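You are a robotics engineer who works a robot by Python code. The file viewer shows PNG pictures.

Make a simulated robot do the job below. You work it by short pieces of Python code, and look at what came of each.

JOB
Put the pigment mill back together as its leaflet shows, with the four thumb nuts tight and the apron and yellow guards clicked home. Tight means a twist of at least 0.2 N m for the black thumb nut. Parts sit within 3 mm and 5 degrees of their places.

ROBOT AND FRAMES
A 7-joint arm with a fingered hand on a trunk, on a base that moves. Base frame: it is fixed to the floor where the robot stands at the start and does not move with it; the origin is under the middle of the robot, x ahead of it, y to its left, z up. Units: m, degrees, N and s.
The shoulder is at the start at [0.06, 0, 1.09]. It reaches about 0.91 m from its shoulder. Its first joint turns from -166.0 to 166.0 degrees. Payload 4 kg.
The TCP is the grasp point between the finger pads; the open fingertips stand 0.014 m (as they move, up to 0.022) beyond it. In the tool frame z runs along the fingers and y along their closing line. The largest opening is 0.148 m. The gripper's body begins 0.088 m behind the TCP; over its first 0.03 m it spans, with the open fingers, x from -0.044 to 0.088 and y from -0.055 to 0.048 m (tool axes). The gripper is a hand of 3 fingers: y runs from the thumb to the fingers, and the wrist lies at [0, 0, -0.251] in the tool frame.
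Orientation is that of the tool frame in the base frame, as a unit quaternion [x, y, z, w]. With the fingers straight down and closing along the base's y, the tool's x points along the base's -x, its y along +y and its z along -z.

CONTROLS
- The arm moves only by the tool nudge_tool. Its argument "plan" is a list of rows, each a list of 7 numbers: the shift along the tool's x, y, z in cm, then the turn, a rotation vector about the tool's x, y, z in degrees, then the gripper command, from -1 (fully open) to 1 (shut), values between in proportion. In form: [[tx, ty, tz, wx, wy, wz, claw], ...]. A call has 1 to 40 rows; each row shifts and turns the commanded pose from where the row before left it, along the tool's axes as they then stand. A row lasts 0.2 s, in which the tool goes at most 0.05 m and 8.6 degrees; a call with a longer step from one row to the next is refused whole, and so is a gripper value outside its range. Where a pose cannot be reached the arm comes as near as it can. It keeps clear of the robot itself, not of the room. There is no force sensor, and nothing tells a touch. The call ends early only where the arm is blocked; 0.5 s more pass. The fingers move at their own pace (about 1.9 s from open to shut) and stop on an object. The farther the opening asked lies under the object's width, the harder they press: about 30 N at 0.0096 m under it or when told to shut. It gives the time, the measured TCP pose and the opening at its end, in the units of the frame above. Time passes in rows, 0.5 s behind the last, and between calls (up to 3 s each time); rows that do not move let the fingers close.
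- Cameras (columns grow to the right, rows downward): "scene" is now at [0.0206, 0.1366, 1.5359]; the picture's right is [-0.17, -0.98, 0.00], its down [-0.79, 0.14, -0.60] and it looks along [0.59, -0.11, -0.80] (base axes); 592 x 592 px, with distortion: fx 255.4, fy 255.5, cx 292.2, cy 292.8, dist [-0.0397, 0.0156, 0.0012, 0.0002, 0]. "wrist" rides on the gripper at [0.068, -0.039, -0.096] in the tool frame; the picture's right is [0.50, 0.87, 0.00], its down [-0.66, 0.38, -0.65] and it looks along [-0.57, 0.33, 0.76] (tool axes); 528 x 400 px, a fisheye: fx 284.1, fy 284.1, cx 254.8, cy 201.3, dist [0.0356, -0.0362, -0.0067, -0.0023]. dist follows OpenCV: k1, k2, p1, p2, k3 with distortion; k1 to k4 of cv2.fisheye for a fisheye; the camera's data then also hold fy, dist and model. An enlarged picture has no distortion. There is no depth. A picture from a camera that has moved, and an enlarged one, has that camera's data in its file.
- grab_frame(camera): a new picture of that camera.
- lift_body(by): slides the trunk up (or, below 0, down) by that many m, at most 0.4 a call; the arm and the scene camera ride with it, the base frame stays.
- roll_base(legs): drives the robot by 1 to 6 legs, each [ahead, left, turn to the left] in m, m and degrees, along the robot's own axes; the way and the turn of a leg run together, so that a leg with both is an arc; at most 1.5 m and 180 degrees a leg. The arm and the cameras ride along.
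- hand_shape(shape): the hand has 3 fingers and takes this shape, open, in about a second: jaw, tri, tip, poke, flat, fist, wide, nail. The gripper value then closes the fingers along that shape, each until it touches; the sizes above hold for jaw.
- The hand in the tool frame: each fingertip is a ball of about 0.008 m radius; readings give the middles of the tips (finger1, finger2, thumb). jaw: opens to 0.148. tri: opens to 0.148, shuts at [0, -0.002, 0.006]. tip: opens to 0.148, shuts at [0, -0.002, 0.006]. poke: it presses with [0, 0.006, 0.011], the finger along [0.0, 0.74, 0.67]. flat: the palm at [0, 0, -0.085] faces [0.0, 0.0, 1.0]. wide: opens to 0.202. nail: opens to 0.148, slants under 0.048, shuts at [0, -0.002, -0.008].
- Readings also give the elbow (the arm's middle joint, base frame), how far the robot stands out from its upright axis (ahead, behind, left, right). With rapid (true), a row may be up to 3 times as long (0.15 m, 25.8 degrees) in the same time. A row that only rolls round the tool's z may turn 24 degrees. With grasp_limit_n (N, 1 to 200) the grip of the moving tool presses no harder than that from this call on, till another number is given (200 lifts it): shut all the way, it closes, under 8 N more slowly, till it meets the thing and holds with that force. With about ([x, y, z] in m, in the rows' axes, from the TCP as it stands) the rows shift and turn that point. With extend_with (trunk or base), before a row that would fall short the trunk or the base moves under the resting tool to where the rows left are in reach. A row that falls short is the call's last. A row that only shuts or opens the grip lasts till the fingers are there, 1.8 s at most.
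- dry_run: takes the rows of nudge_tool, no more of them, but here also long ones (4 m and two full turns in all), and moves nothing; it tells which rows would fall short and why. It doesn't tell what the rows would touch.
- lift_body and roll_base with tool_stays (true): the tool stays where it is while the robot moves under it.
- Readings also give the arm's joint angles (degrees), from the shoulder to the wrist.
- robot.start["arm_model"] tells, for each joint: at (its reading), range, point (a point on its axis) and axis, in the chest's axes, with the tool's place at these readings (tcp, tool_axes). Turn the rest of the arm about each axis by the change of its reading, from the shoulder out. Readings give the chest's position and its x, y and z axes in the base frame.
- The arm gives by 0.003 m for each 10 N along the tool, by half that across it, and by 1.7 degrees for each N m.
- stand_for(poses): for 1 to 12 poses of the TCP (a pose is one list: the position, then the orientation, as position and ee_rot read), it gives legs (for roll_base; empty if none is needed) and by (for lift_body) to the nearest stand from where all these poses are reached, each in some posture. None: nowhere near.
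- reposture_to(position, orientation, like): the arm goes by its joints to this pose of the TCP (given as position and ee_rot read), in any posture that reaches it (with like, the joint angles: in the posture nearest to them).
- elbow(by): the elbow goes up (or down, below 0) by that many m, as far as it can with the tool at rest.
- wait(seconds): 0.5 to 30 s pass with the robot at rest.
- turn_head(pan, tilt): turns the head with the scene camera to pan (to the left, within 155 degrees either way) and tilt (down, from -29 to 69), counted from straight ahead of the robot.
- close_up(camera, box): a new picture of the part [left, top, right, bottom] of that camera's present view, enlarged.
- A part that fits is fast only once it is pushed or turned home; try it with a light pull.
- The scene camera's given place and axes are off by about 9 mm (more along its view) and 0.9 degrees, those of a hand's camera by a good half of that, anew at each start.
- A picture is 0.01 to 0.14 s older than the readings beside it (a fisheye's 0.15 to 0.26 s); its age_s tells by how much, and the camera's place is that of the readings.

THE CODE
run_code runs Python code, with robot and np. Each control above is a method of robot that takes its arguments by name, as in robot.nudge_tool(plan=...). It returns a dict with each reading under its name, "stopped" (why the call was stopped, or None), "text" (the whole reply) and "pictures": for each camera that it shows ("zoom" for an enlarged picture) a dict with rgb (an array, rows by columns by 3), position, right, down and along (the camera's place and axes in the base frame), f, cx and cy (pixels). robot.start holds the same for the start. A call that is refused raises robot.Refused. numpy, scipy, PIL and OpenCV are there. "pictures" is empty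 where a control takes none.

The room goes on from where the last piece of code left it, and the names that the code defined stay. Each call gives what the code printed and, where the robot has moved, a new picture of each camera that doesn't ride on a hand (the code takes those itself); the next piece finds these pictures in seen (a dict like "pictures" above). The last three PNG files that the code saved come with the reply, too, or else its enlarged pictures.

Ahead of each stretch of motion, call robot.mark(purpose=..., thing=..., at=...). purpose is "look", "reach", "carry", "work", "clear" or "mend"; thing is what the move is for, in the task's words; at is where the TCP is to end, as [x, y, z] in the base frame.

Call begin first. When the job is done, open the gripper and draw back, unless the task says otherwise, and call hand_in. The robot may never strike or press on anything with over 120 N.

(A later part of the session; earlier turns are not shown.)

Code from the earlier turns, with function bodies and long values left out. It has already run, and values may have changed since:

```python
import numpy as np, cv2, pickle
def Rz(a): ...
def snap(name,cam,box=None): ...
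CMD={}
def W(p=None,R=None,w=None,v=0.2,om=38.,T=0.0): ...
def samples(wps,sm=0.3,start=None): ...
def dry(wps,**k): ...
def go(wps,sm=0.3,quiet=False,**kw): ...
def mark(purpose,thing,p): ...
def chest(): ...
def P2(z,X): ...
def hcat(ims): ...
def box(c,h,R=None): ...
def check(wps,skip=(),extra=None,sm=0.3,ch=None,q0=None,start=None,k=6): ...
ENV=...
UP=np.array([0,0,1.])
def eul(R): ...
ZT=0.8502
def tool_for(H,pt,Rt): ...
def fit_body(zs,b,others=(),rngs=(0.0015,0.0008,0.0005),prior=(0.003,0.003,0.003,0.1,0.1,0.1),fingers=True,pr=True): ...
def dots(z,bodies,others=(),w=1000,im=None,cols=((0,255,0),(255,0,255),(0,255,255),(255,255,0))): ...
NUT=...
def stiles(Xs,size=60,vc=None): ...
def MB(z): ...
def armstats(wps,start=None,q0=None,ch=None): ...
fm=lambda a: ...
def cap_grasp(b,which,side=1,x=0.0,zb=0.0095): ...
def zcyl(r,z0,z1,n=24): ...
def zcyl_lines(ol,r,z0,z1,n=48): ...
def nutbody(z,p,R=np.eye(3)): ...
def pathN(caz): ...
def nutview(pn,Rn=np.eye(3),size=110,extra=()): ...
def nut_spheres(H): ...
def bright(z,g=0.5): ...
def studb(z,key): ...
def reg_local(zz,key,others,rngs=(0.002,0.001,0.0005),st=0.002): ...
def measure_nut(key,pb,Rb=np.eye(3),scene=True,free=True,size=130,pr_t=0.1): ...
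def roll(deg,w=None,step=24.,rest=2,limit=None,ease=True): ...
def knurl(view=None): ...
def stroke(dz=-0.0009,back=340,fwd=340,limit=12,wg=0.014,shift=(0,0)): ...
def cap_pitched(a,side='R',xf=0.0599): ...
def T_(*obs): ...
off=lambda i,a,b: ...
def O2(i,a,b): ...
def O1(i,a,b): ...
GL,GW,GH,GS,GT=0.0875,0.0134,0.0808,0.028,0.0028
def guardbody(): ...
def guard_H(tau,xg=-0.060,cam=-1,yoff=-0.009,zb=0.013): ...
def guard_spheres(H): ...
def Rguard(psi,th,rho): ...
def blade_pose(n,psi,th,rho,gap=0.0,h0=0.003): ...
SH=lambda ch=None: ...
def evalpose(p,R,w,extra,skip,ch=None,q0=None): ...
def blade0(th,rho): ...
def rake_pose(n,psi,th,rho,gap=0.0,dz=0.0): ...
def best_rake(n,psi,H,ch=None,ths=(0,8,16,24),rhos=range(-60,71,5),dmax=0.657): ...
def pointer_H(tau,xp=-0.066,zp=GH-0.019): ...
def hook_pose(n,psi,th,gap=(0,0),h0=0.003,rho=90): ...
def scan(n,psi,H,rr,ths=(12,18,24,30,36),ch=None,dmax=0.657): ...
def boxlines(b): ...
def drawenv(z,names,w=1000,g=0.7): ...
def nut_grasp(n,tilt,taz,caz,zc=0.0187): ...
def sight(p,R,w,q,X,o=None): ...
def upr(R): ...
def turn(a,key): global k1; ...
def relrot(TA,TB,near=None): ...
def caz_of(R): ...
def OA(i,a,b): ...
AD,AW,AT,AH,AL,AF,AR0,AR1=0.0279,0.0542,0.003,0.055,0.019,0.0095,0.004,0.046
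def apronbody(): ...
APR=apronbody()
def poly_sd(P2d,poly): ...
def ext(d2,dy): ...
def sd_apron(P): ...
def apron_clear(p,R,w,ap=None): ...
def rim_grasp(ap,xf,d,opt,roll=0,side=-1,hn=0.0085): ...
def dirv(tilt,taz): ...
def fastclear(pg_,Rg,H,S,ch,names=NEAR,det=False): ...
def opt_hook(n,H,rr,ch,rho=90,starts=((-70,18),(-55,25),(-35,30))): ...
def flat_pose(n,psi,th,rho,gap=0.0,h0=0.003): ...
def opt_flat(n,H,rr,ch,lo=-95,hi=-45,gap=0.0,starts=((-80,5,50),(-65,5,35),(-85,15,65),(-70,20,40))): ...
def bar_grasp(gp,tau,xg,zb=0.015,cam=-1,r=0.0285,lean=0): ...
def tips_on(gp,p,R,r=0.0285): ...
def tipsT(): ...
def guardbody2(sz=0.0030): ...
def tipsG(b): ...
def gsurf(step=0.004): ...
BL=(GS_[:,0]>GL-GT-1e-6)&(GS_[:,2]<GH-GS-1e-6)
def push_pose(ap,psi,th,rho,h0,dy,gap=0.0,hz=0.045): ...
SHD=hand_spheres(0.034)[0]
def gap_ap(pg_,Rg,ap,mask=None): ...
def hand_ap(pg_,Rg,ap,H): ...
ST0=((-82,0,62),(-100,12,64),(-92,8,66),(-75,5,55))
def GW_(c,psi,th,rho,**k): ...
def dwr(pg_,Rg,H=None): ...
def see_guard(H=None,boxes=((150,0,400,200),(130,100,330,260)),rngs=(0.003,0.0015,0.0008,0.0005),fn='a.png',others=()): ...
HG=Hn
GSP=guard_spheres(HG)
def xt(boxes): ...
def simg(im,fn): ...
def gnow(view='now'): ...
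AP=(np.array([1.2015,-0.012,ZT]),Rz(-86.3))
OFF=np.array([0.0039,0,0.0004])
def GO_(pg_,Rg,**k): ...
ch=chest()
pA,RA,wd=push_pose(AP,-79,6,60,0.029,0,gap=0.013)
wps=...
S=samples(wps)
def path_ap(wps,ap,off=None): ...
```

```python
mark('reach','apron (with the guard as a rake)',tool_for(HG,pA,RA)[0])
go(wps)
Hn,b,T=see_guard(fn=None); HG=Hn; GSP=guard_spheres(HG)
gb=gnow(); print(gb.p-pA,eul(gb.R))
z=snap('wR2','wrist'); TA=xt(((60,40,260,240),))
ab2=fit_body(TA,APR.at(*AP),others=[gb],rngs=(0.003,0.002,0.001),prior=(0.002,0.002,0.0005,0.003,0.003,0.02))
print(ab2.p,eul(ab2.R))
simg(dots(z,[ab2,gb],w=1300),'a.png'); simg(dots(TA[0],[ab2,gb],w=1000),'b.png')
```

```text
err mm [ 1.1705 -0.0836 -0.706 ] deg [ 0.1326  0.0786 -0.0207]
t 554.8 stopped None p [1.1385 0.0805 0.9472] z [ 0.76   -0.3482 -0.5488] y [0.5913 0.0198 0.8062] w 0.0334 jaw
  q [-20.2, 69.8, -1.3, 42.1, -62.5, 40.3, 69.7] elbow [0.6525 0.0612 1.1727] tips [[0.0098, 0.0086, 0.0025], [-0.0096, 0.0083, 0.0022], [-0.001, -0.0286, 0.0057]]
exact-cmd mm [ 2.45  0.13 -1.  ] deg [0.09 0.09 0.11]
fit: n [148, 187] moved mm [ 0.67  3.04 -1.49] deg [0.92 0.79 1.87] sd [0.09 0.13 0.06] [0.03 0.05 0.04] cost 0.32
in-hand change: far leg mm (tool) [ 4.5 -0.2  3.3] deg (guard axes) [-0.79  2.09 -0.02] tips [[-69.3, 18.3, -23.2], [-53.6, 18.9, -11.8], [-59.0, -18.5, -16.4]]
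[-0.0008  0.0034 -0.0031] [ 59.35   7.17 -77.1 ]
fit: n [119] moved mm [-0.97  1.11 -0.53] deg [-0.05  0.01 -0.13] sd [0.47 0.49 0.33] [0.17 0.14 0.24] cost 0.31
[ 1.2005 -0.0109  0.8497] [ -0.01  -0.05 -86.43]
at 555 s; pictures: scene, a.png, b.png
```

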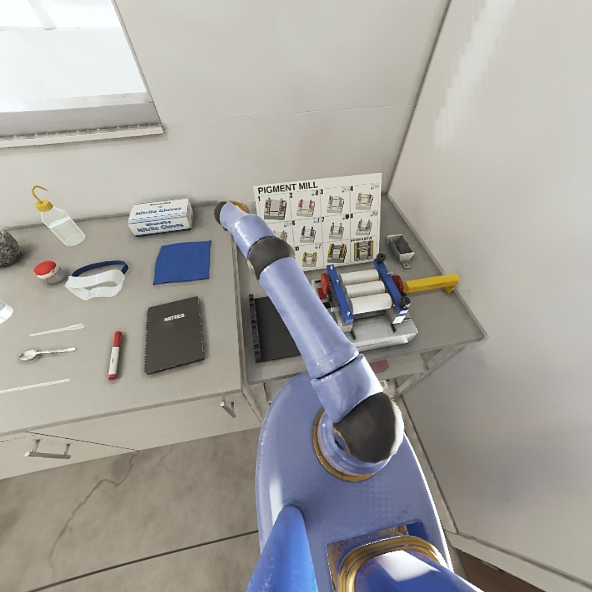

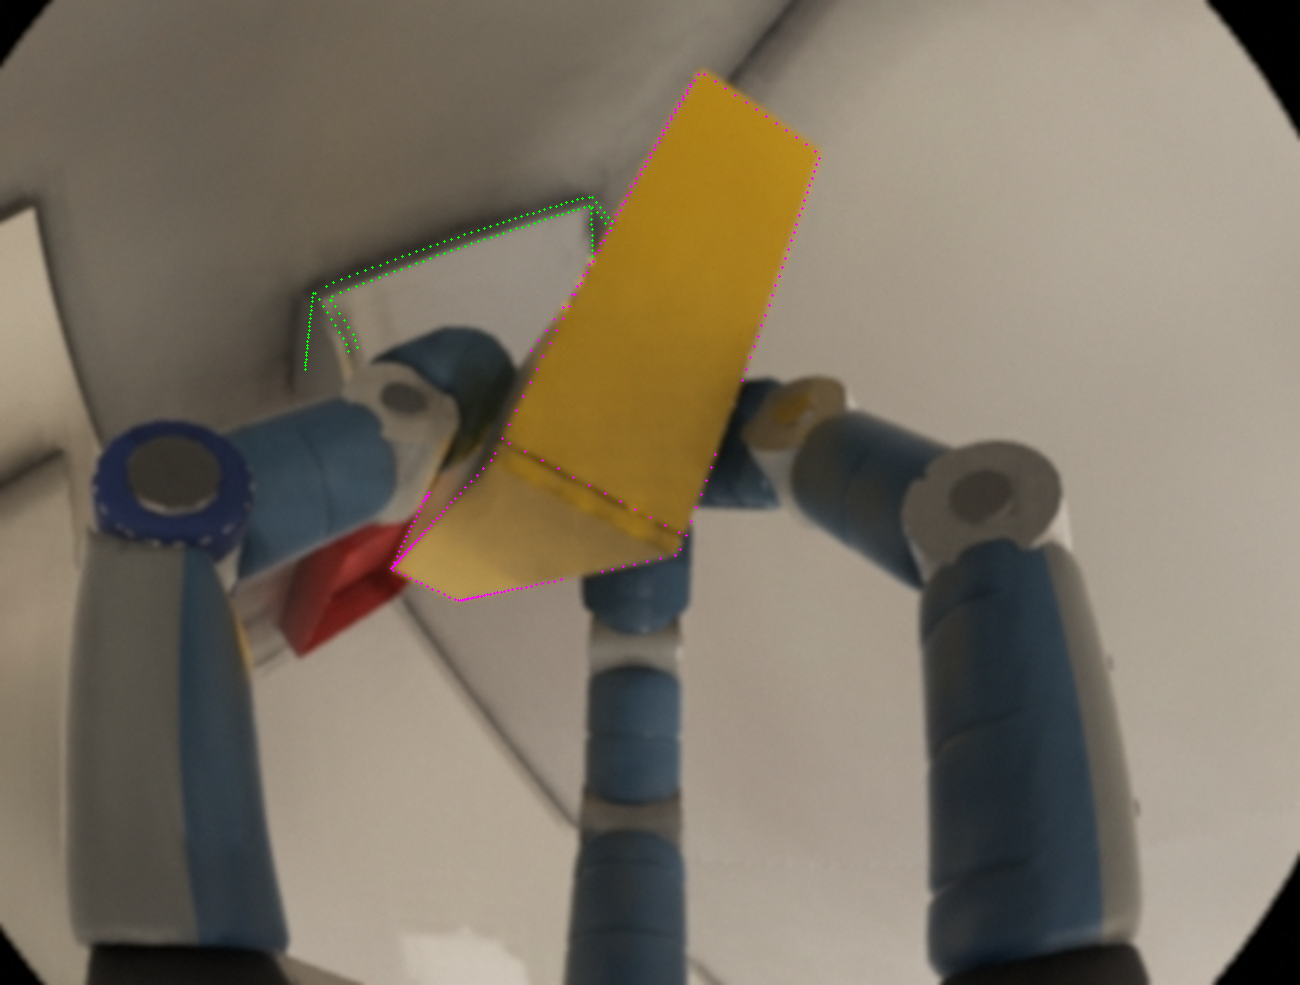

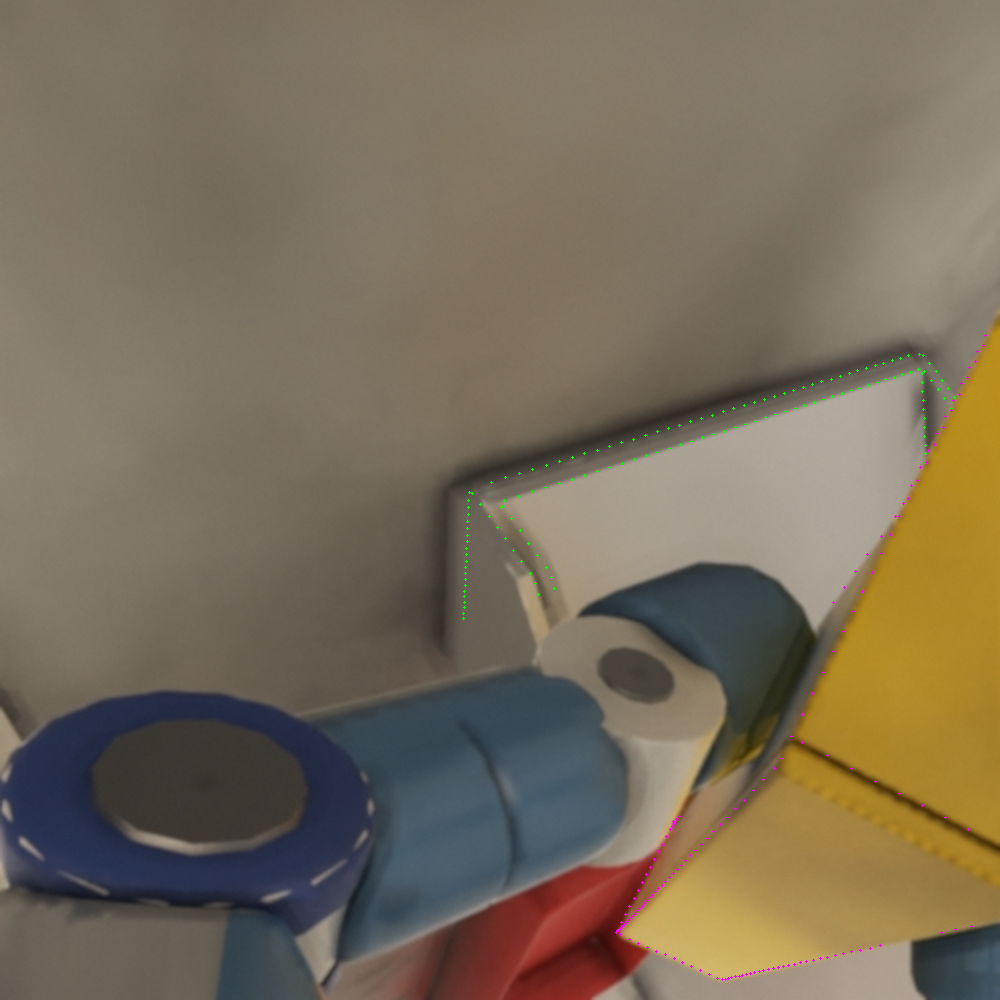

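```python
AP=(np.array([1.2008,-0.0113,ZT]),Rz(-86.4)); OFF=np.array([0.0028,0,-0.0008])
print('now beam',gap_ap(gb.p,gb.R,AP,~BL),'blade',gap_ap(gb.p,gb.R,AP,BL))
E_=np.array([1.146,0.124,ZT])
def apw(s,yaw,th,v=0.06,rho=60,h0=0.029,c0=None):
    c=(AP[0] if c0 is None else c0)*(1-s)+E_*s; pg_,Rg,wd=push_pose((c,Rz(yaw)),yaw,th,rho,h0,0)
    print(s,fastclear(pg_,Rg,HG,SHD,chest(),det=True))
    return GO_(pg_,Rg,v=v)
wps=[apw(0.0,-77.5,8.5),apw(0.22,-76,12),apw(0.48,-74,15),W(T=0.5)]
print(check(wps,skip=('apronH','apronL'),extra=GSP,k=7))
print(dry(wps))
```

```text
now beam 0.007049884044891297 blade 0.006941809526049482
0.0 {'reach': (27, ''), 'leaflet': (33, 'hand'), 'counter': (43, 'hand'), 'wallB': (62, 'guard')}
0.22 {'counter': (27, 'guard'), 'leaflet': (39, 'hand'), 'reach': (44, ''), 'cloth': (64, 'hand')}
0.48 {'counter': (24, 'guard'), 'leaflet': (51, 'hand'), 'reach': (63, ''), 'cloth': (67, 'hand')}
11 rows; ik err 0.0 mm q end [-23.  62.   2.  51. -60.  38.  73.] | counter 20(held@6), table 25(held@0), leaflet 27(palm@0), nut1 36(held@0), nut2 42(held@0), leaffoot 62(th@0), wallB 64(held@1)
[-22.9038  61.8846   1.763   51.4133 -60.3709  37.946   73.2722]
11 rows: every row is in reach
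fingertips at the last pose, as now bent (base frame): [[1.067, 0.373, 0.976], [1.066, 0.353, 0.978], [1.047, 0.36, 0.945]]
None
at 555 s; pictures: scene
```

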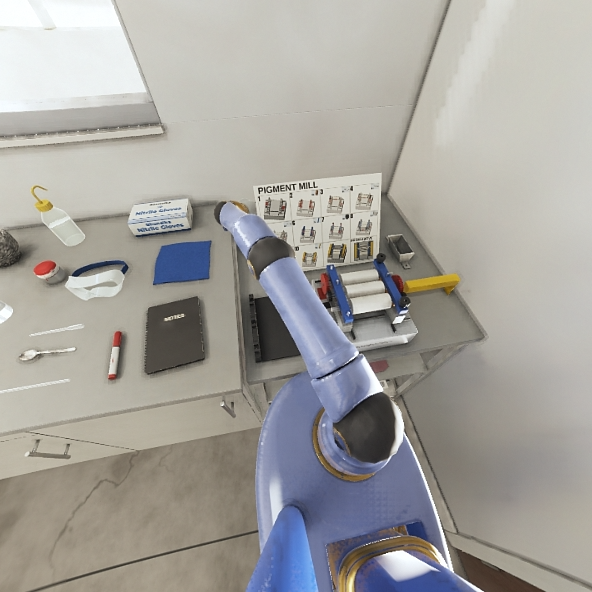

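```python
wps=[apw(0.0,-77.5,8.5),apw(0.22,-77,12),apw(0.48,-76,15),W(T=0.5)]
mark('work','apron (raking it out from behind the leaflet)',CMD['p']+np.array([-0.03,0.07,0.03]))
go(wps)
def see_apron(ap,box=(60,40,260,240),rngs=(0.006,0.004,0.002,0.001),big=True):
    global HG,GSP,gb
    Hn,b,T=see_guard(fn=None); HG=Hn; GSP=guard_spheres(HG); gb=gnow()
    TA=xt((box,))
    a=fit_body(TA,APR.at(*ap),others=[gb],rngs=rngs,prior=(0.01,0.01,0.0005,0.003,0.003,0.1))
    print('apron',a.p,eul(a.R),'guard',gb.p,eul(gb.R),'beam',round(gap_ap(gb.p,gb.R,(a.p,a.R),~BL),4),'blade',round(gap_ap(gb.p,gb.R,(a.p,a.R),BL),4))
    simg(dots(TA[0],[a,gb],w=900),'b.png')
    if big: simg(dots(snap('wx','wrist'),[a,gb],w=1000),'a.png')
    return a
a=see_apron((AP[0]*0.52+E_*0.48,Rz(-76)))
```

```text
0.0 {'reach': (27, ''), 'leaflet': (33, 'hand'), 'counter': (43, 'hand'), 'wallB': (62, 'guard')}
0.22 {'counter': (26, 'guard'), 'reach': (36, ''), 'leaflet': (42, 'hand'), 'cloth': (63, 'hand')}
0.48 {'counter': (24, 'guard'), 'reach': (46, ''), 'leaflet': (57, 'hand'), 'cloth': (66, 'hand')}
err mm [ 3.0652  0.095  -0.5627] deg [0.2668 0.1871 0.1705]
t 557.1 stopped None p [1.1143 0.1467 0.9701] z [ 0.7524 -0.2508 -0.6091] y [ 0.6114 -0.0782  0.7875] w 0.0327 jaw
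  q [-23.1, 64.8, 2.5, 45.2, -57.9, 41.6, 70.6] elbow [0.6389 0.0771 1.2009] tips [[0.0098, 0.0086, 0.0025], [-0.0096, 0.0083, 0.0022], [-0.001, -0.0286, 0.0057]]
exact-cmd mm [ 3.32 -0.15 -0.65] deg [0.22 0.25 0.09]
fit: n [155, 192] moved mm [-1.89 -3.35 -0.11] deg [-1.15  0.84 -1.7 ] sd [0.1  0.14 0.06] [0.03 0.05 0.04] cost 0.36
in-hand change: far leg mm (tool) [-4.9 -1.3 -3.6] deg (guard axes) [-0.61 -2.13 -0.18] tips [[-70.0, 18.3, -22.9], [-53.9, 18.7, -12.1], [-59.3, -18.6, -17.0]]
fit: n [151] moved mm [ 2.41 -0.59  0.89] deg [ 0.05 -0.12 -1.62] sd [0.27 0.29 0.26] [0.17 0.14 0.21] cost 0.24
apron [1.1769 0.0531 0.8511] [  0.13   0.02 -77.62] guard [1.175  0.1077 0.9127] [ 58.68  14.33 -77.95] beam 0.0068 blade -0.0025
at 557 s; pictures: scene, b.png, a.png
```

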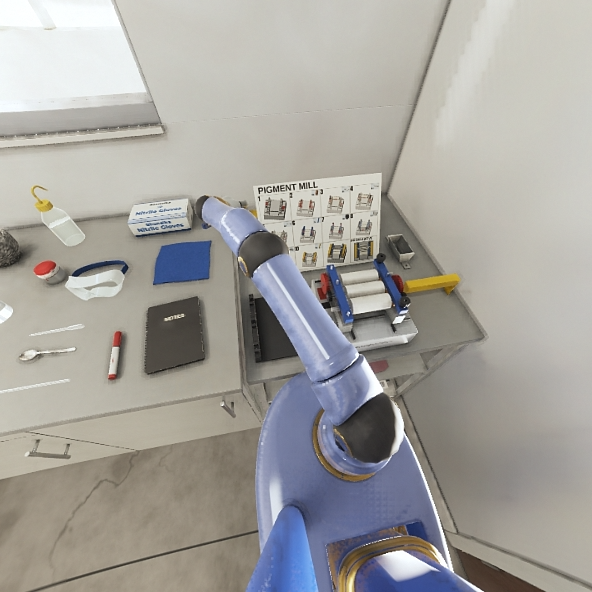

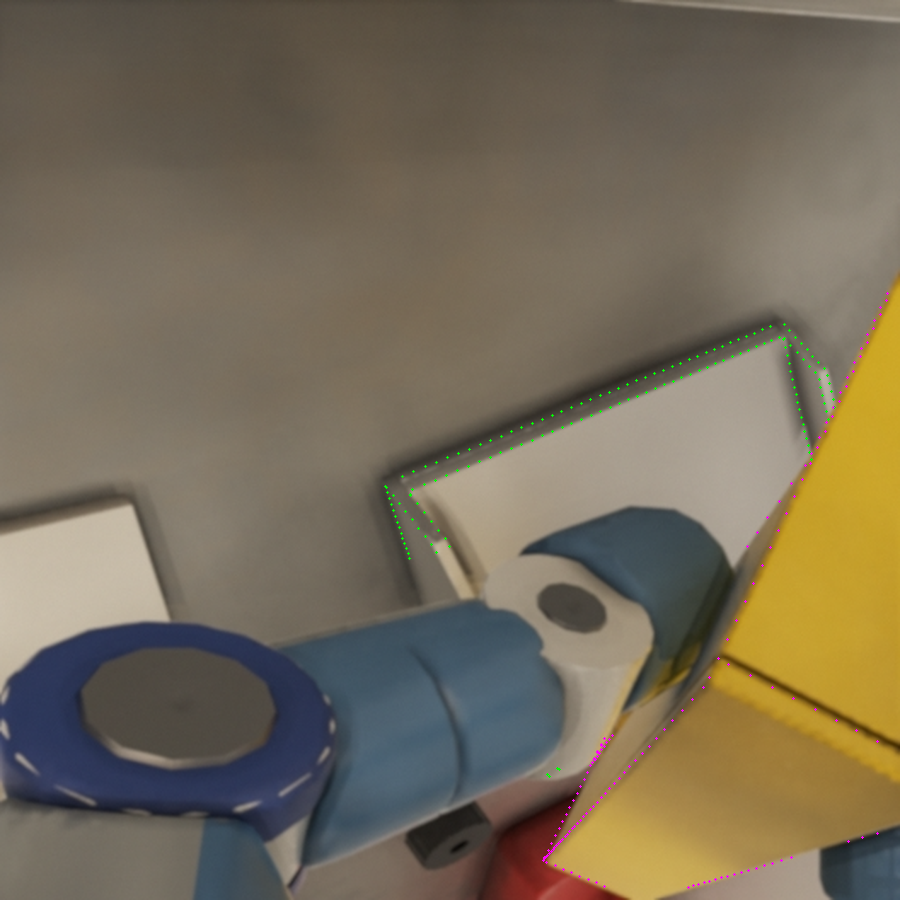

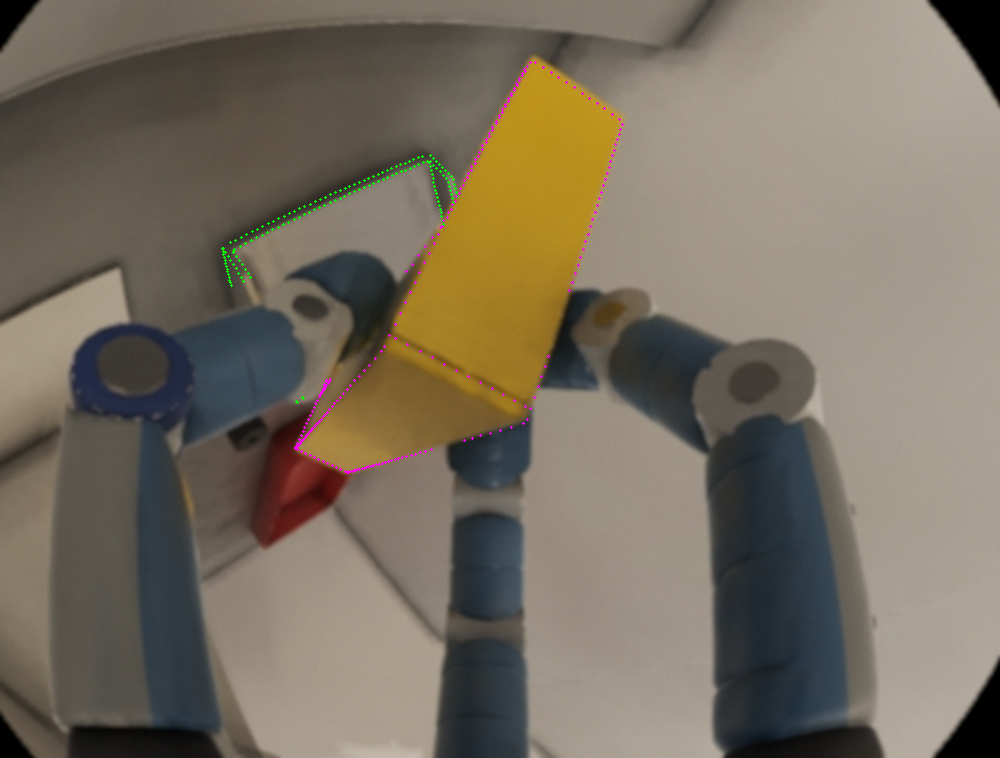

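```python
def see_nut(n,box=None,size=50,rngs=(0.005,0.003,0.0015,0.0008),others=None,fn='c.png',free=False):
    z0=snap('wx','wrist'); c=np.array(P2(z0,np.array([np.r_[n[:2],ZT+0.015]])))[0]
    if box is None:
        x0=int(np.clip(c[0]-size/2,0,528-size)); y0=int(np.clip(c[1]-size/2,0,400-size)); box=(x0,y0,x0+size,y0+size)
    T=xt((box,)); nb=nutbody(T[0],np.r_[n[:2],ZT])
    oth=[gb] if others is None else others
    try:
        r=fit_body(T,nb,others=oth,rngs=rngs,prior=(0.01,0.01,0.0003,0.002,0.002,0.002))
    except Exception as e: print('no fit',e); r=nb
    print('nut',r.p.round(4),'px',c)
    if fn: simg(hcat([dots(T[0],[nb],w=600),dots(T[0],[r],w=600)]),fn)
    return r
n2=see_nut(NUT['2'])
```

```text
fit: n [72] moved mm [-1.98  5.24 -0.31] deg [0.05 0.01 0.  ] sd [0.2  0.72 0.26] [0.11 0.11 0.11] cost 0.54
nut [ 1.1303 -0.0878  0.8499] px [130.6859 227.266 ]
at 557 s; pictures: c.png
```

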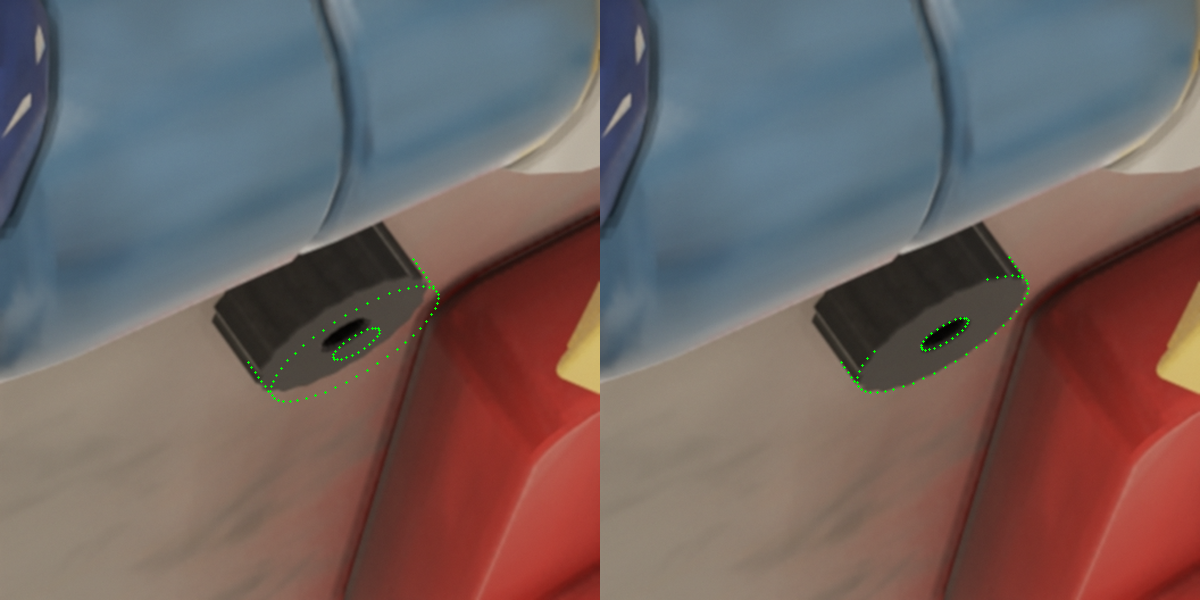

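```python
N2V=[n2.p.copy()]
c0=np.r_[a.p[:2],ZT]; E_=np.array([1.140,0.126,ZT]); OFF=np.array([0.0033,0,-0.0006])
wps=[apw(0.5,-77,15.5,c0=c0),apw(1.0,-79,16,c0=c0),W(T=0.5)]
print(check(wps,skip=('apronH','apronL'),extra=GSP,k=5))
print(dry(wps))
go(wps)
a=see_apron((E_,Rz(-79)))
```

```text
0.5 {'counter': (26, 'guard'), 'reach': (50, ''), 'cloth': (67, 'hand'), 'leaffoot': (70, 'guard')}
1.0 {'counter': (27, 'guard'), 'reach': (30, ''), 'cloth': (42, 'hand'), 'leaffoot': (62, 'guard')}
11 rows; ik err 0.0 mm q end [-31.  66.   2.  42. -58.  48.  77.] | counter 23(held@0), table 29(held@9), cloth 44(th@9), leaflet 57(palm@0), leaffoot 58(held@9)
[-30.5948  66.4214   1.9138  41.8936 -57.6972  47.8499  76.672 ]
11 rows: every row is in reach
fingertips at the last pose, as now bent (base frame): [[1.026, 0.442, 0.978], [1.024, 0.422, 0.979], [1.006, 0.432, 0.947]]
None
err mm [ 2.624  -0.4703 -0.0051] deg [ 0.3045  0.0231 -0.0067]
t 559.4 stopped None p [1.084  0.2206 0.9727] z [ 0.7547 -0.2476 -0.6075] y [ 0.5974 -0.1234  0.7924] w 0.0328 jaw
  q [-30.6, 66.9, 1.5, 40.6, -56.7, 48.0, 75.7] elbow [0.6243 0.1179 1.1881] tips [[0.0098, 0.0086, 0.0025], [-0.0096, 0.0083, 0.0022], [-0.001, -0.0286, 0.0057]]
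exact-cmd mm [ 2.56 -0.83  1.62] deg [ 0.12 -0.09 -0.05]
fit: n [157, 196] moved mm [ 0.3  -0.33  0.08] deg [-0.23 -0.07 -0.36] sd [0.08 0.13 0.06] [0.02 0.05 0.04] cost 0.3
in-hand change: far leg mm (tool) [-0.5  0.2 -0.3] deg (guard axes) [ 0.13 -0.41  0.04] tips [[-69.9, 18.2, -22.3], [-53.7, 18.7, -11.7], [-59.2, -18.7, -16.4]]
fit: n [22] moved mm [ 2.6  -5.34 -0.02] deg [ 0.   -0.    3.59] sd [0.55 1.1  0.49] [0.17 0.17 0.45] cost 0.39
apron [1.1426 0.1207 0.8502] [  0.     0.   -75.41] guard [1.1447 0.1816 0.9168] [ 60.15  15.86 -79.37] beam 0.0065 blade -0.006
at 559 s; pictures: scene, b.png, a.png
```

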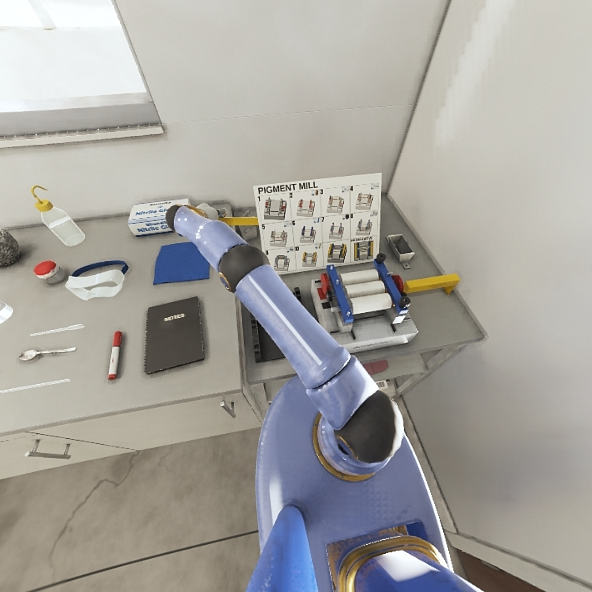

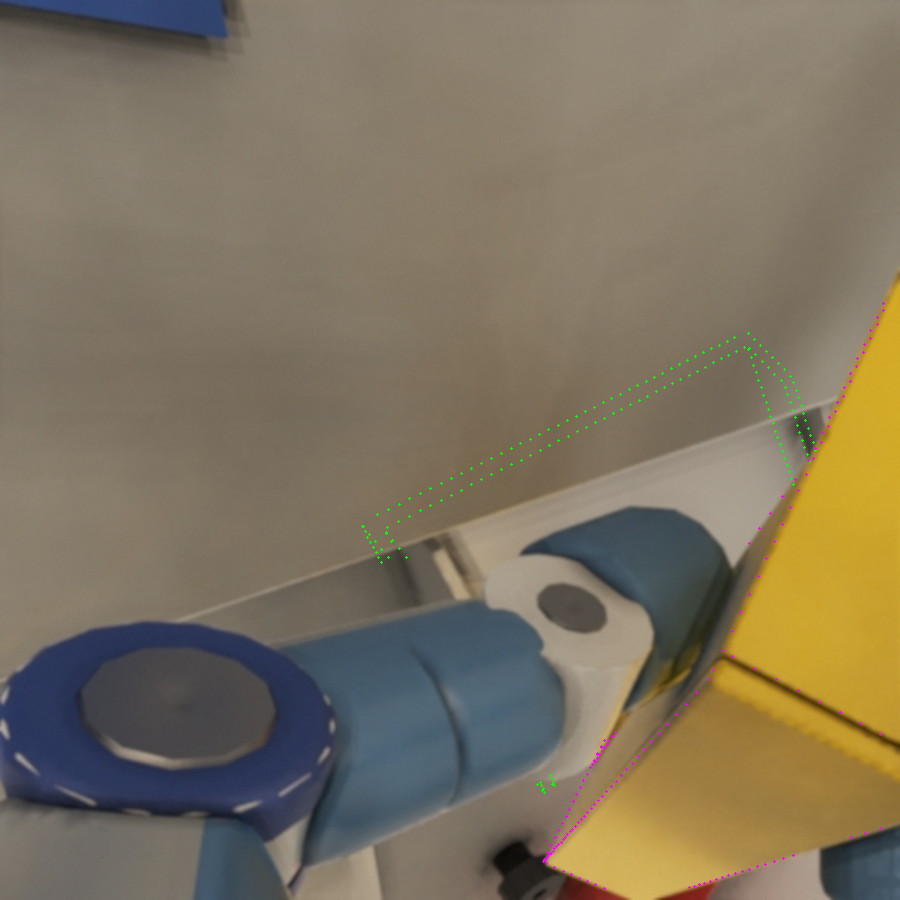

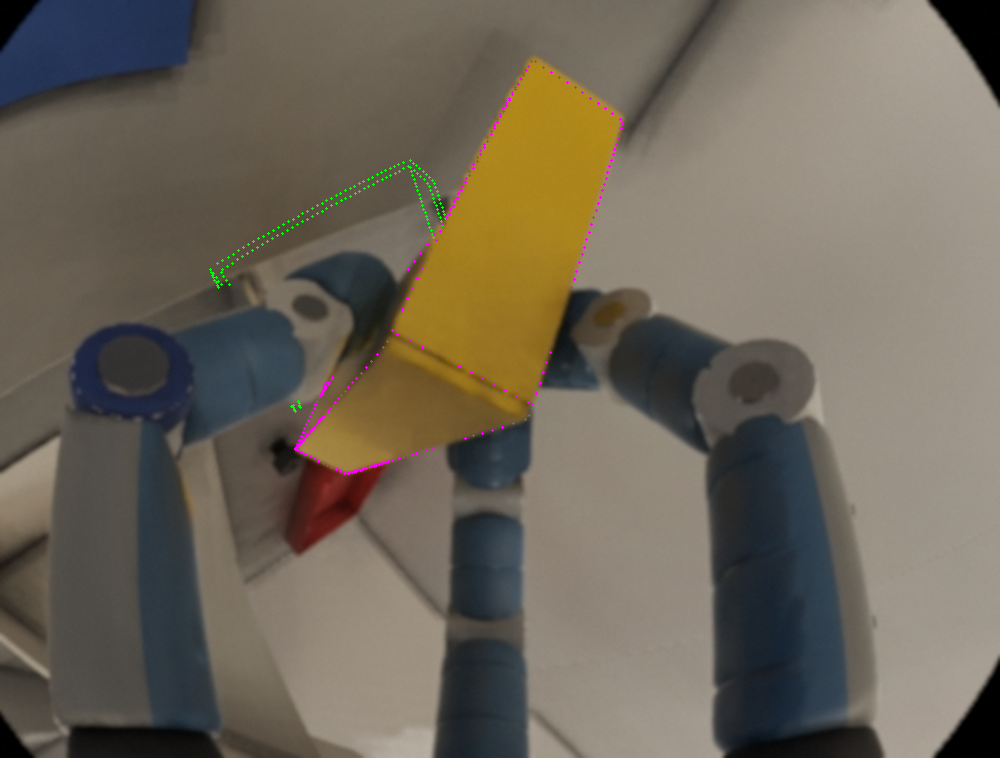

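```python
AP=(np.array([1.1425,0.1262,ZT]),Rz(-79.5))
for k in ('apronH','apronL'): ENV.pop(k,None)
def env_apron(ap):
    ENV['apronH']=box(ap[0]+ap[1]@np.array([0.014,0,0.0275]),np.array([0.014,AW,0.0275]),ap[1]); ENV['apronL']=box(ap[0]+ap[1]@np.array([-0.014,0,0.0185]),np.array([0.014,AW,0.0185]),ap[1])
env_apron(AP)
TIP=np.array([GL-GT,0,0])
def tip_pose(X,psi,th,rho):
    R=Rguard(psi,th,rho); return np.array(X)-R@TIP,R
def TW_(X,psi,th,rho,**k): return GO_(*tip_pose(X,psi,th,rho),**k)
print('tip now',gb.p+gb.R@TIP)
def hookX(ap,gap=0.008,x=0.001,h=0.004): return ap[0]+ap[1]@np.array([x,-AW+0.003+gap,0.025+0.753*x+h])
for th,rho in ((8,-35),(12,-35),(12,-25),(16,-30),(6,-25)):
    X=hookX(AP,h=0.0045); pg_,Rg=tip_pose(X,0,th,rho)
    print(th,rho,X.round(4),fastclear(pg_,Rg,HG,SHD,ch,det=True),round(gap_ap(pg_,Rg,AP,~BL),4),round(gap_ap(pg_,Rg,AP,BL),4),dwr(pg_,Rg).round(3))
X0=gb.p+gb.R@TIP; XH=hookX(AP)
wps=[TW_(X0+np.array([0.001,-0.006,0.018]),-79,16,60,v=0.08),TW_(X0+np.array([-0.008,0.006,0.05]),-68,15,52,v=0.12,om=50),
     TW_(XH+np.array([0.015,0.0,0.06]),-35,13,15,v=0.12,om=60),TW_(XH+np.array([0.003,0,0.035]),0,12,-32,v=0.12,om=60),W(T=0.5)]
print(path_ap(wps,AP)); print(fm(armstats(wps)))
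print(check(wps,skip=('apronH','apronL'),extra=GSP,k=6))
print(dry(wps))
```

```text
tip now [1.1598 0.1015 0.8937]
8 -35 [1.1002 0.1173 0.8805] {'counter': (27, 'hand'), 'leaflet': (30, 'guard'), 'leaffoot': (52, 'guard'), 'cloth': (67, 'hand')} 0.0449 0.0025 0.616
12 -35 [1.1002 0.1173 0.8805] {'counter': (28, 'guard'), 'leaflet': (29, 'guard'), 'leaffoot': (52, 'guard'), 'reach': (56, '')} 0.0454 0.0022 0.632
12 -25 [1.1002 0.1173 0.8805] {'leaflet': (28, 'guard'), 'counter': (36, 'guard'), 'leaffoot': (50, 'guard'), 'reach': (82, '')} 0.0416 -0.0001 0.619
16 -30 [1.1002 0.1173 0.8805] {'leaflet': (28, 'guard'), 'reach': (31, ''), 'counter': (32, 'guard'), 'leaffoot': (51, 'guard')} 0.0443 0.0008 0.644
6 -25 [1.1002 0.1173 0.8805] {'leaflet': (30, 'guard'), 'counter': (32, 'hand'), 'leaffoot': (50, 'guard'), 'tab': (74, '')} 0.041 0.0003 0.591
[-4, -3, 2, 17, 32, 39, 41, 42, 39, 35, 33, 31, 29, 26, 22, 20, 20, 20, 20]
{'n': 18.0, 'err': 0.0, 'elv': 0.033, 'elz': 1.192, 'q2': 51.01, 'q4': 56.595, 'rate': 15.86, 'travel': 352.469, 'qend': array([-23.,  59.,  23.,  48., -60.,  82., -55.]), 'el': array([0.62, 0.08, 1.24])}
18 rows; ik err 0.0 mm q end [-23.  59.  23.  48. -60.  82. -55.] | counter 27(held@0), leaflet 27(held@16), table 29(held@0), cloth 44(th@0), leaffoot 58(held@0), gloves 73(held@0)
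[-23.3437  58.9475  23.3626  48.1214 -60.0882  81.6286 -55.0226]
18 rows: every row is in reach
fingertips at the last pose, as now bent (base frame): [[0.907, 0.352, 0.987], [0.924, 0.362, 0.992], [0.927, 0.327, 1.008]]
None
at 559 s; pictures: scene
```

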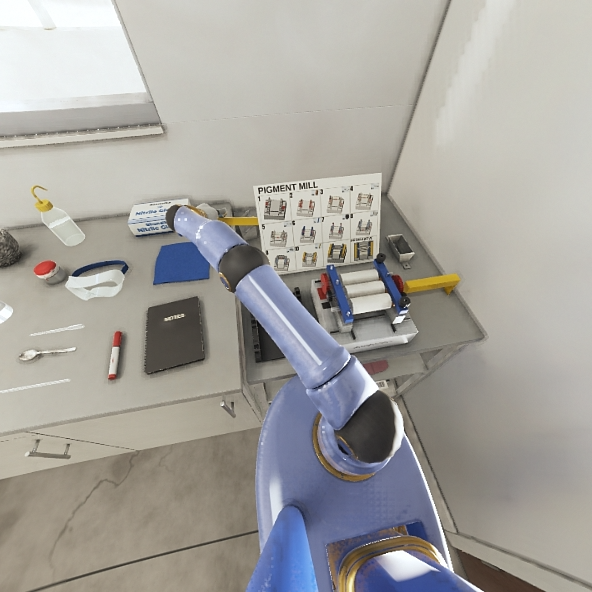

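```python
wps=[TW_(X0+np.array([0.002,-0.011,0.003]),-79,15,60,v=0.06),TW_(X0+np.array([0.001,-0.011,0.026]),-78,15,60,v=0.1),TW_(X0+np.array([-0.008,0.004,0.05]),-66,15,50,v=0.12,om=50),
     TW_(XH+np.array([0.015,0.0,0.06]),-35,13,15,v=0.12,om=60),TW_(XH+np.array([0.003,0,0.035]),0,11,-33,v=0.12,om=60),W(T=0.5)]
print(path_ap(wps,AP))
mark('reach','apron (hook its cheek with the guard)',tool_for(HG,*tip_pose(XH,0,11,-33))[0])
go(wps,rapid=True)
a=see_apron(AP,box=(150,60,350,260))
```

```text
[-4, 0, 7, 13, 26, 37, 40, 41, 40, 36, 33, 32, 30, 27, 23, 20, 20, 20, 20]
err mm [ 2.36    0.5398 -0.027 ] deg [-0.0389 -0.0102 -0.2156]
t 563.2 stopped None p [0.9668 0.1626 0.993 ] z [ 0.3967 -0.5164 -0.7589] y [-0.1095  0.7942 -0.5977] w 0.0334 jaw
  q [-24.2, 59.2, 22.0, 48.6, -60.6, 81.1, -54.0] elbow [0.6186 0.091  1.2306] tips [[0.0098, 0.0086, 0.0025], [-0.0096, 0.0083, 0.0022], [0.0011, -0.0276, 0.0039]]
exact-cmd mm [ 1.92  1.24 -0.12] deg [-0.03  0.1  -0.24]
fit: n [156, 163] moved mm [-5.15 -1.11 -1.58] deg [-0.54  3.35 -0.86] sd [0.15 0.09 0.11] [0.06 0.08 0.04] cost 0.26
in-hand change: far leg mm (tool) [7.3 2.7 4.4] deg (guard axes) [-0.37  3.33  1.03] tips [[-68.3, 18.6, -23.4], [-52.7, 18.7, -11.8], [-61.3, -17.5, -16.9]]
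fit: n [13] moved mm [ 0.77  2.43 -0.  ] deg [-0.    0.   -0.51] sd [9.59 4.37 0.5 ] [0.17 0.17 5.4 ] cost 0.03
apron [1.1433 0.1286 0.8502] [ -0.    -0.   -80.01] guard [1.0132 0.1172 0.93  ] [-33.63  14.45  -1.24] beam 0.0632 blade 0.0104
at 563 s; pictures: scene, b.png, a.png
```

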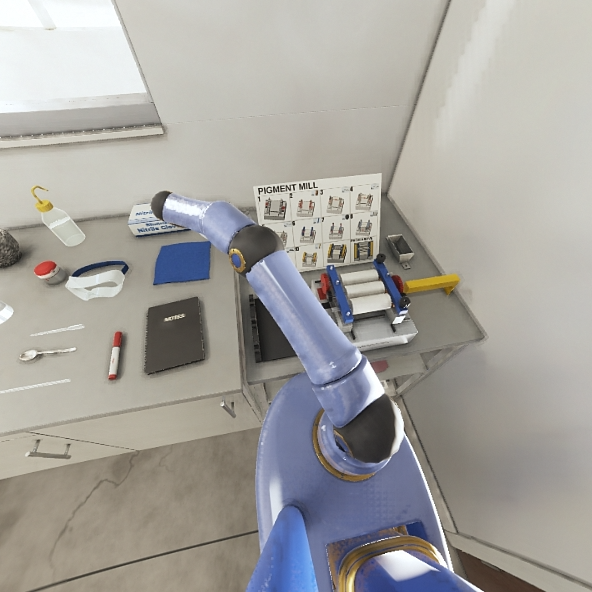

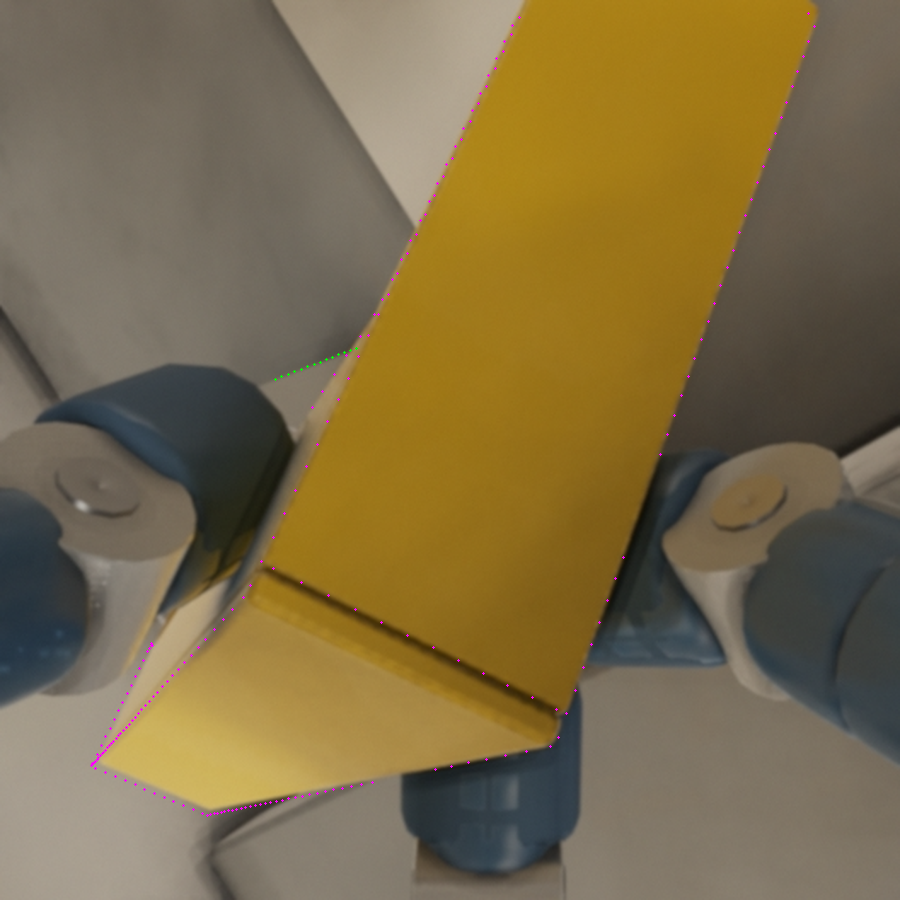

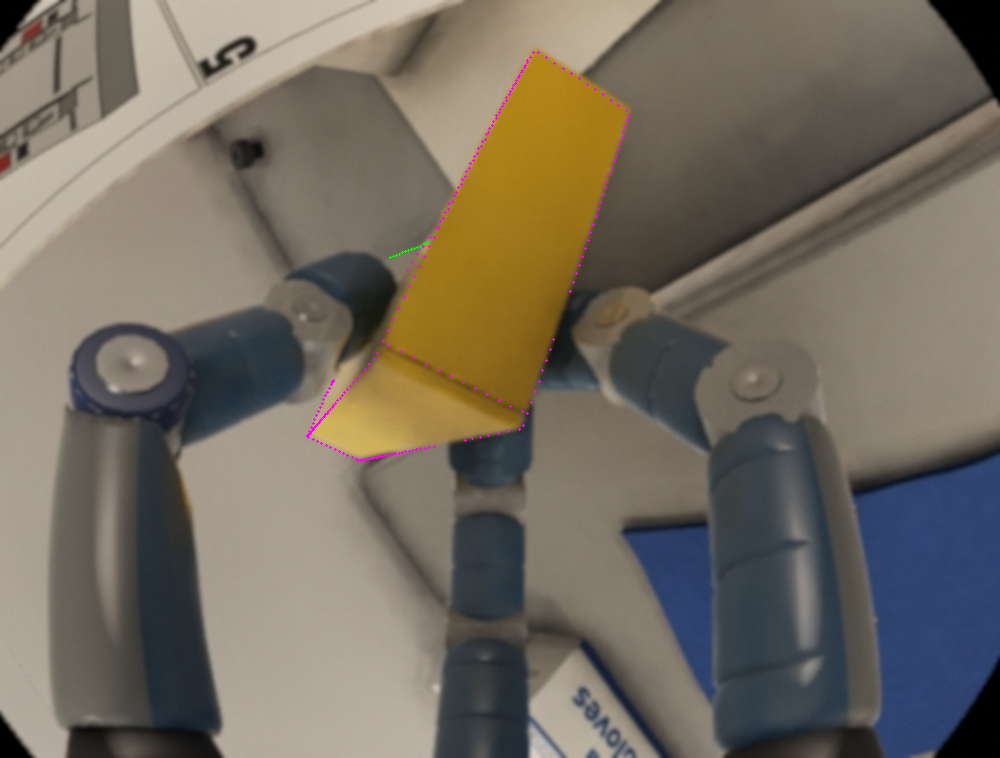

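```python
n1=see_nut(NUT['1'],others=[])
N1V=[n1.p.copy()]
Ts=stiles([AP[0]+np.array([-0.04,0,0.03])],size=50)
simg(hcat([dots(Ts[0],[],w=700),dots(Ts[0],[APR.at(*AP),gb],w=700,)]),'a.png')
```

```text
fit: n [160] moved mm [-3.37  2.54  0.06] deg [-0. -0.  0.] sd [0.47 0.33 0.26] [0.1  0.1  0.11] cost 0.5
nut [ 1.2343 -0.0898  0.8503] px [128.5906  81.0553]
at 563 s; pictures: c.png, a.png
```

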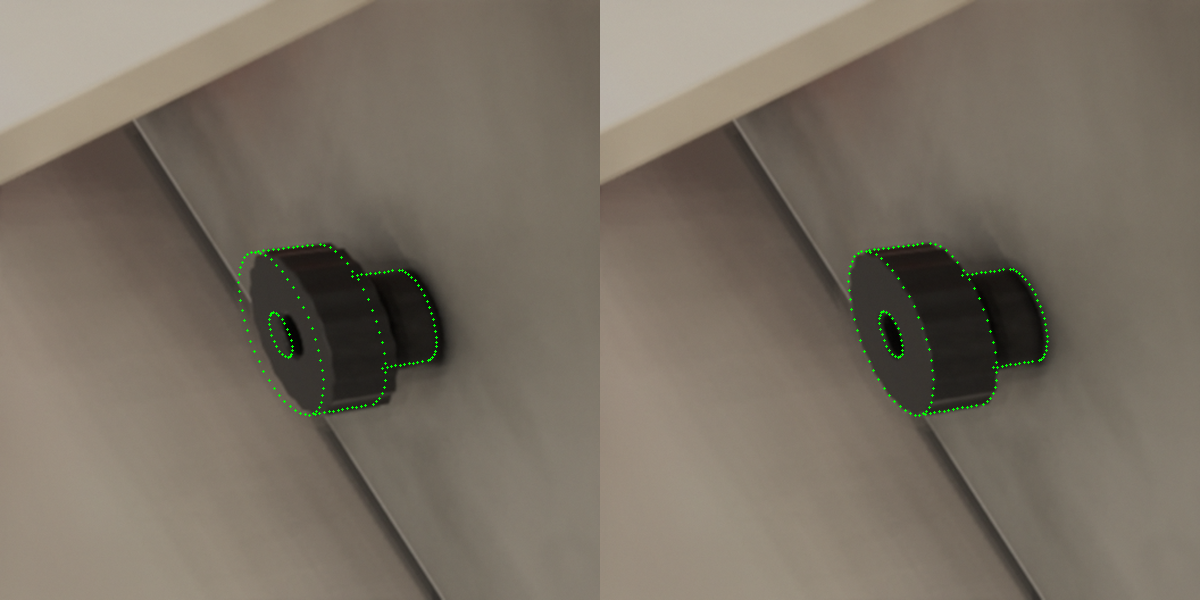

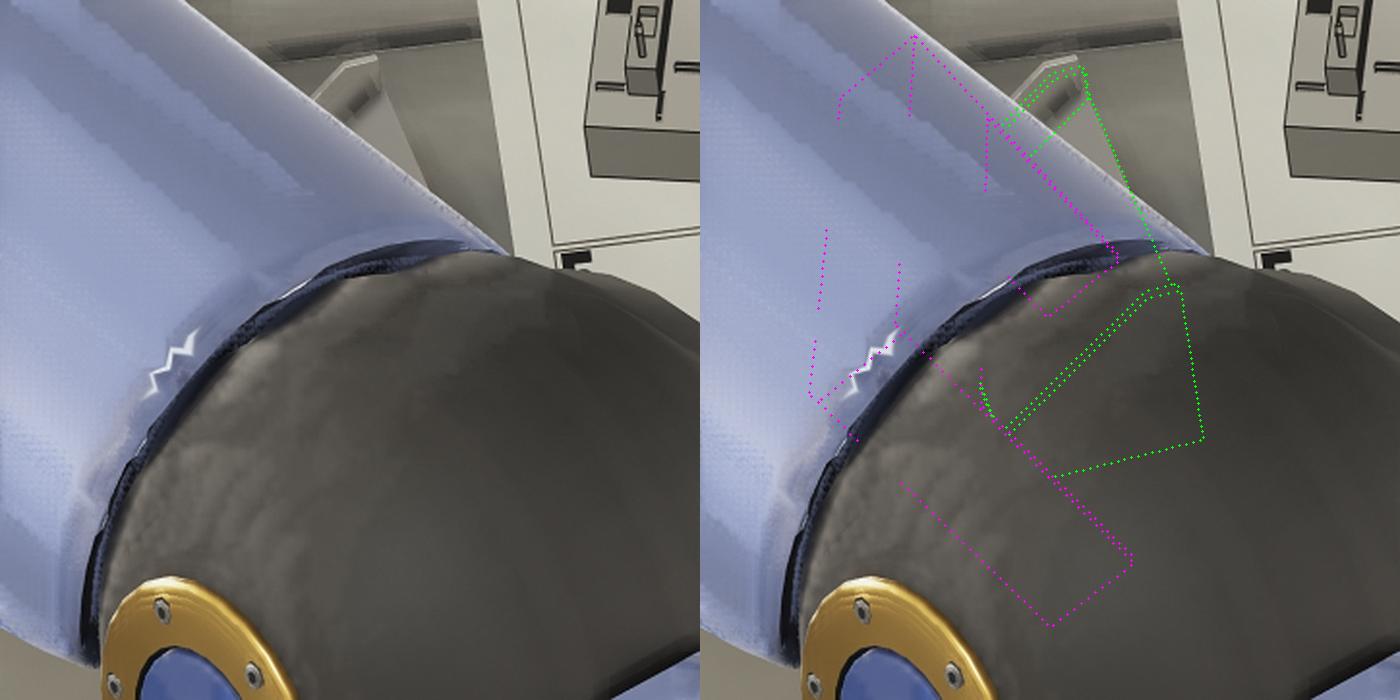

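```python
OFF=np.array([0.002,0.001,-0.0002])
AP=(np.array([1.1435,0.1275,ZT]),Rz(-79.5))
XH=hookX(AP,gap=0.014,x=0.002,h=0.001); print(XH, gb.p+gb.R@TIP)
X1=XH+np.array([-0.016,0.0005,-0.0008]); X2=XH+np.array([-0.075,0.009,-0.002])
wps=[TW_(XH+np.array([0.001,0,0.022]),0,11,-35,v=0.08),TW_(XH,0,11,-35,v=0.05),TW_(X1,0,11,-35,v=0.05),TW_(X2,0,11,-35,v=0.07),W(T=0.5)]
print(path_ap(wps,AP)); print(check(wps,skip=('apronH','apronL'),extra=GSP,k=6)); print(dry(wps))
mark('work','apron (tow it along the lane)',wps[-2]['p'])
go(wps)
AP2=(np.array([X2[0]+0.0512,X2[1]+0.002,ZT]),Rz(-89))
Hn,b,T=see_guard(fn=None); HG=Hn; GSP=guard_spheres(HG); gb=gnow(); print(gb.p+gb.R@TIP,eul(gb.R))
Ts=stiles([AP2[0]+np.array([-0.0,0,0.03])],size=50)
simg(hcat([dots(Ts[0],[],w=700),dots(Ts[0],[APR.at(*AP2),gb],w=700,)]),'a.png')
simg(dots(snap('wx','wrist'),[APR.at(*AP2),gb],w=1100),'b.png')
```

```text
[1.1073 0.1188 0.8777] [1.0952 0.1155 0.9088]
[12, 11, 13, 10, 3, 0, -1, 4, 17, 29, 42, 50, 50, 50, 50]
14 rows; ik err 0.0 mm q end [-27.  50.  21.  77. -64.  73. -34.] | counter 15(held@12), table 17(held@12), leaflet 27(held@2), leaffoot 40(held@8), cloth 64(f2@12), rack1 68(held@12)
[-26.5559  49.9894  20.5187  76.5161 -64.2865  72.74   -33.7525]
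14 rows: every row is in reach
fingertips at the last pose, as now bent (base frame): [[0.836, 0.349, 0.94], [0.852, 0.36, 0.947], [0.855, 0.326, 0.964]]
None
err mm [ 3.0426  0.695  -0.7526] deg [ 0.2058 -0.1261 -0.2543]
t 566.2 stopped None p [0.8985 0.1737 0.9502] z [ 0.4526 -0.5223 -0.7227] y [-0.0902  0.7795 -0.6199] w 0.0329 jaw
  q [-26.1, 50.6, 21.4, 75.5, -64.8, 73.3, -33.8] elbow [0.5931 0.0851 1.2775] tips [[0.0096, 0.0101, 0.0014], [-0.0083, 0.0096, 0.0018], [0.0001, -0.027, 0.0057]]
exact-cmd mm [ 3.96 -0.01  0.24] deg [ 0.29 -0.11 -0.33]
fit: n [172, 206] moved mm [4.32 4.01 2.03] deg [ 0.87 -3.13  2.18] sd [0.12 0.07 0.09] [0.05 0.05 0.03] cost 0.28
in-hand change: far leg mm (tool) [-8.   1.  -7.3] deg (guard axes) [ 0.44 -3.88  0.1 ] tips [[-68.8, 19.0, -22.4], [-53.3, 18.9, -13.3], [-59.2, -18.1, -18.1]]
[1.0392 0.1337 0.8828] [-33.89   7.74   2.02]
at 566 s; pictures: scene, a.png, b.png
```

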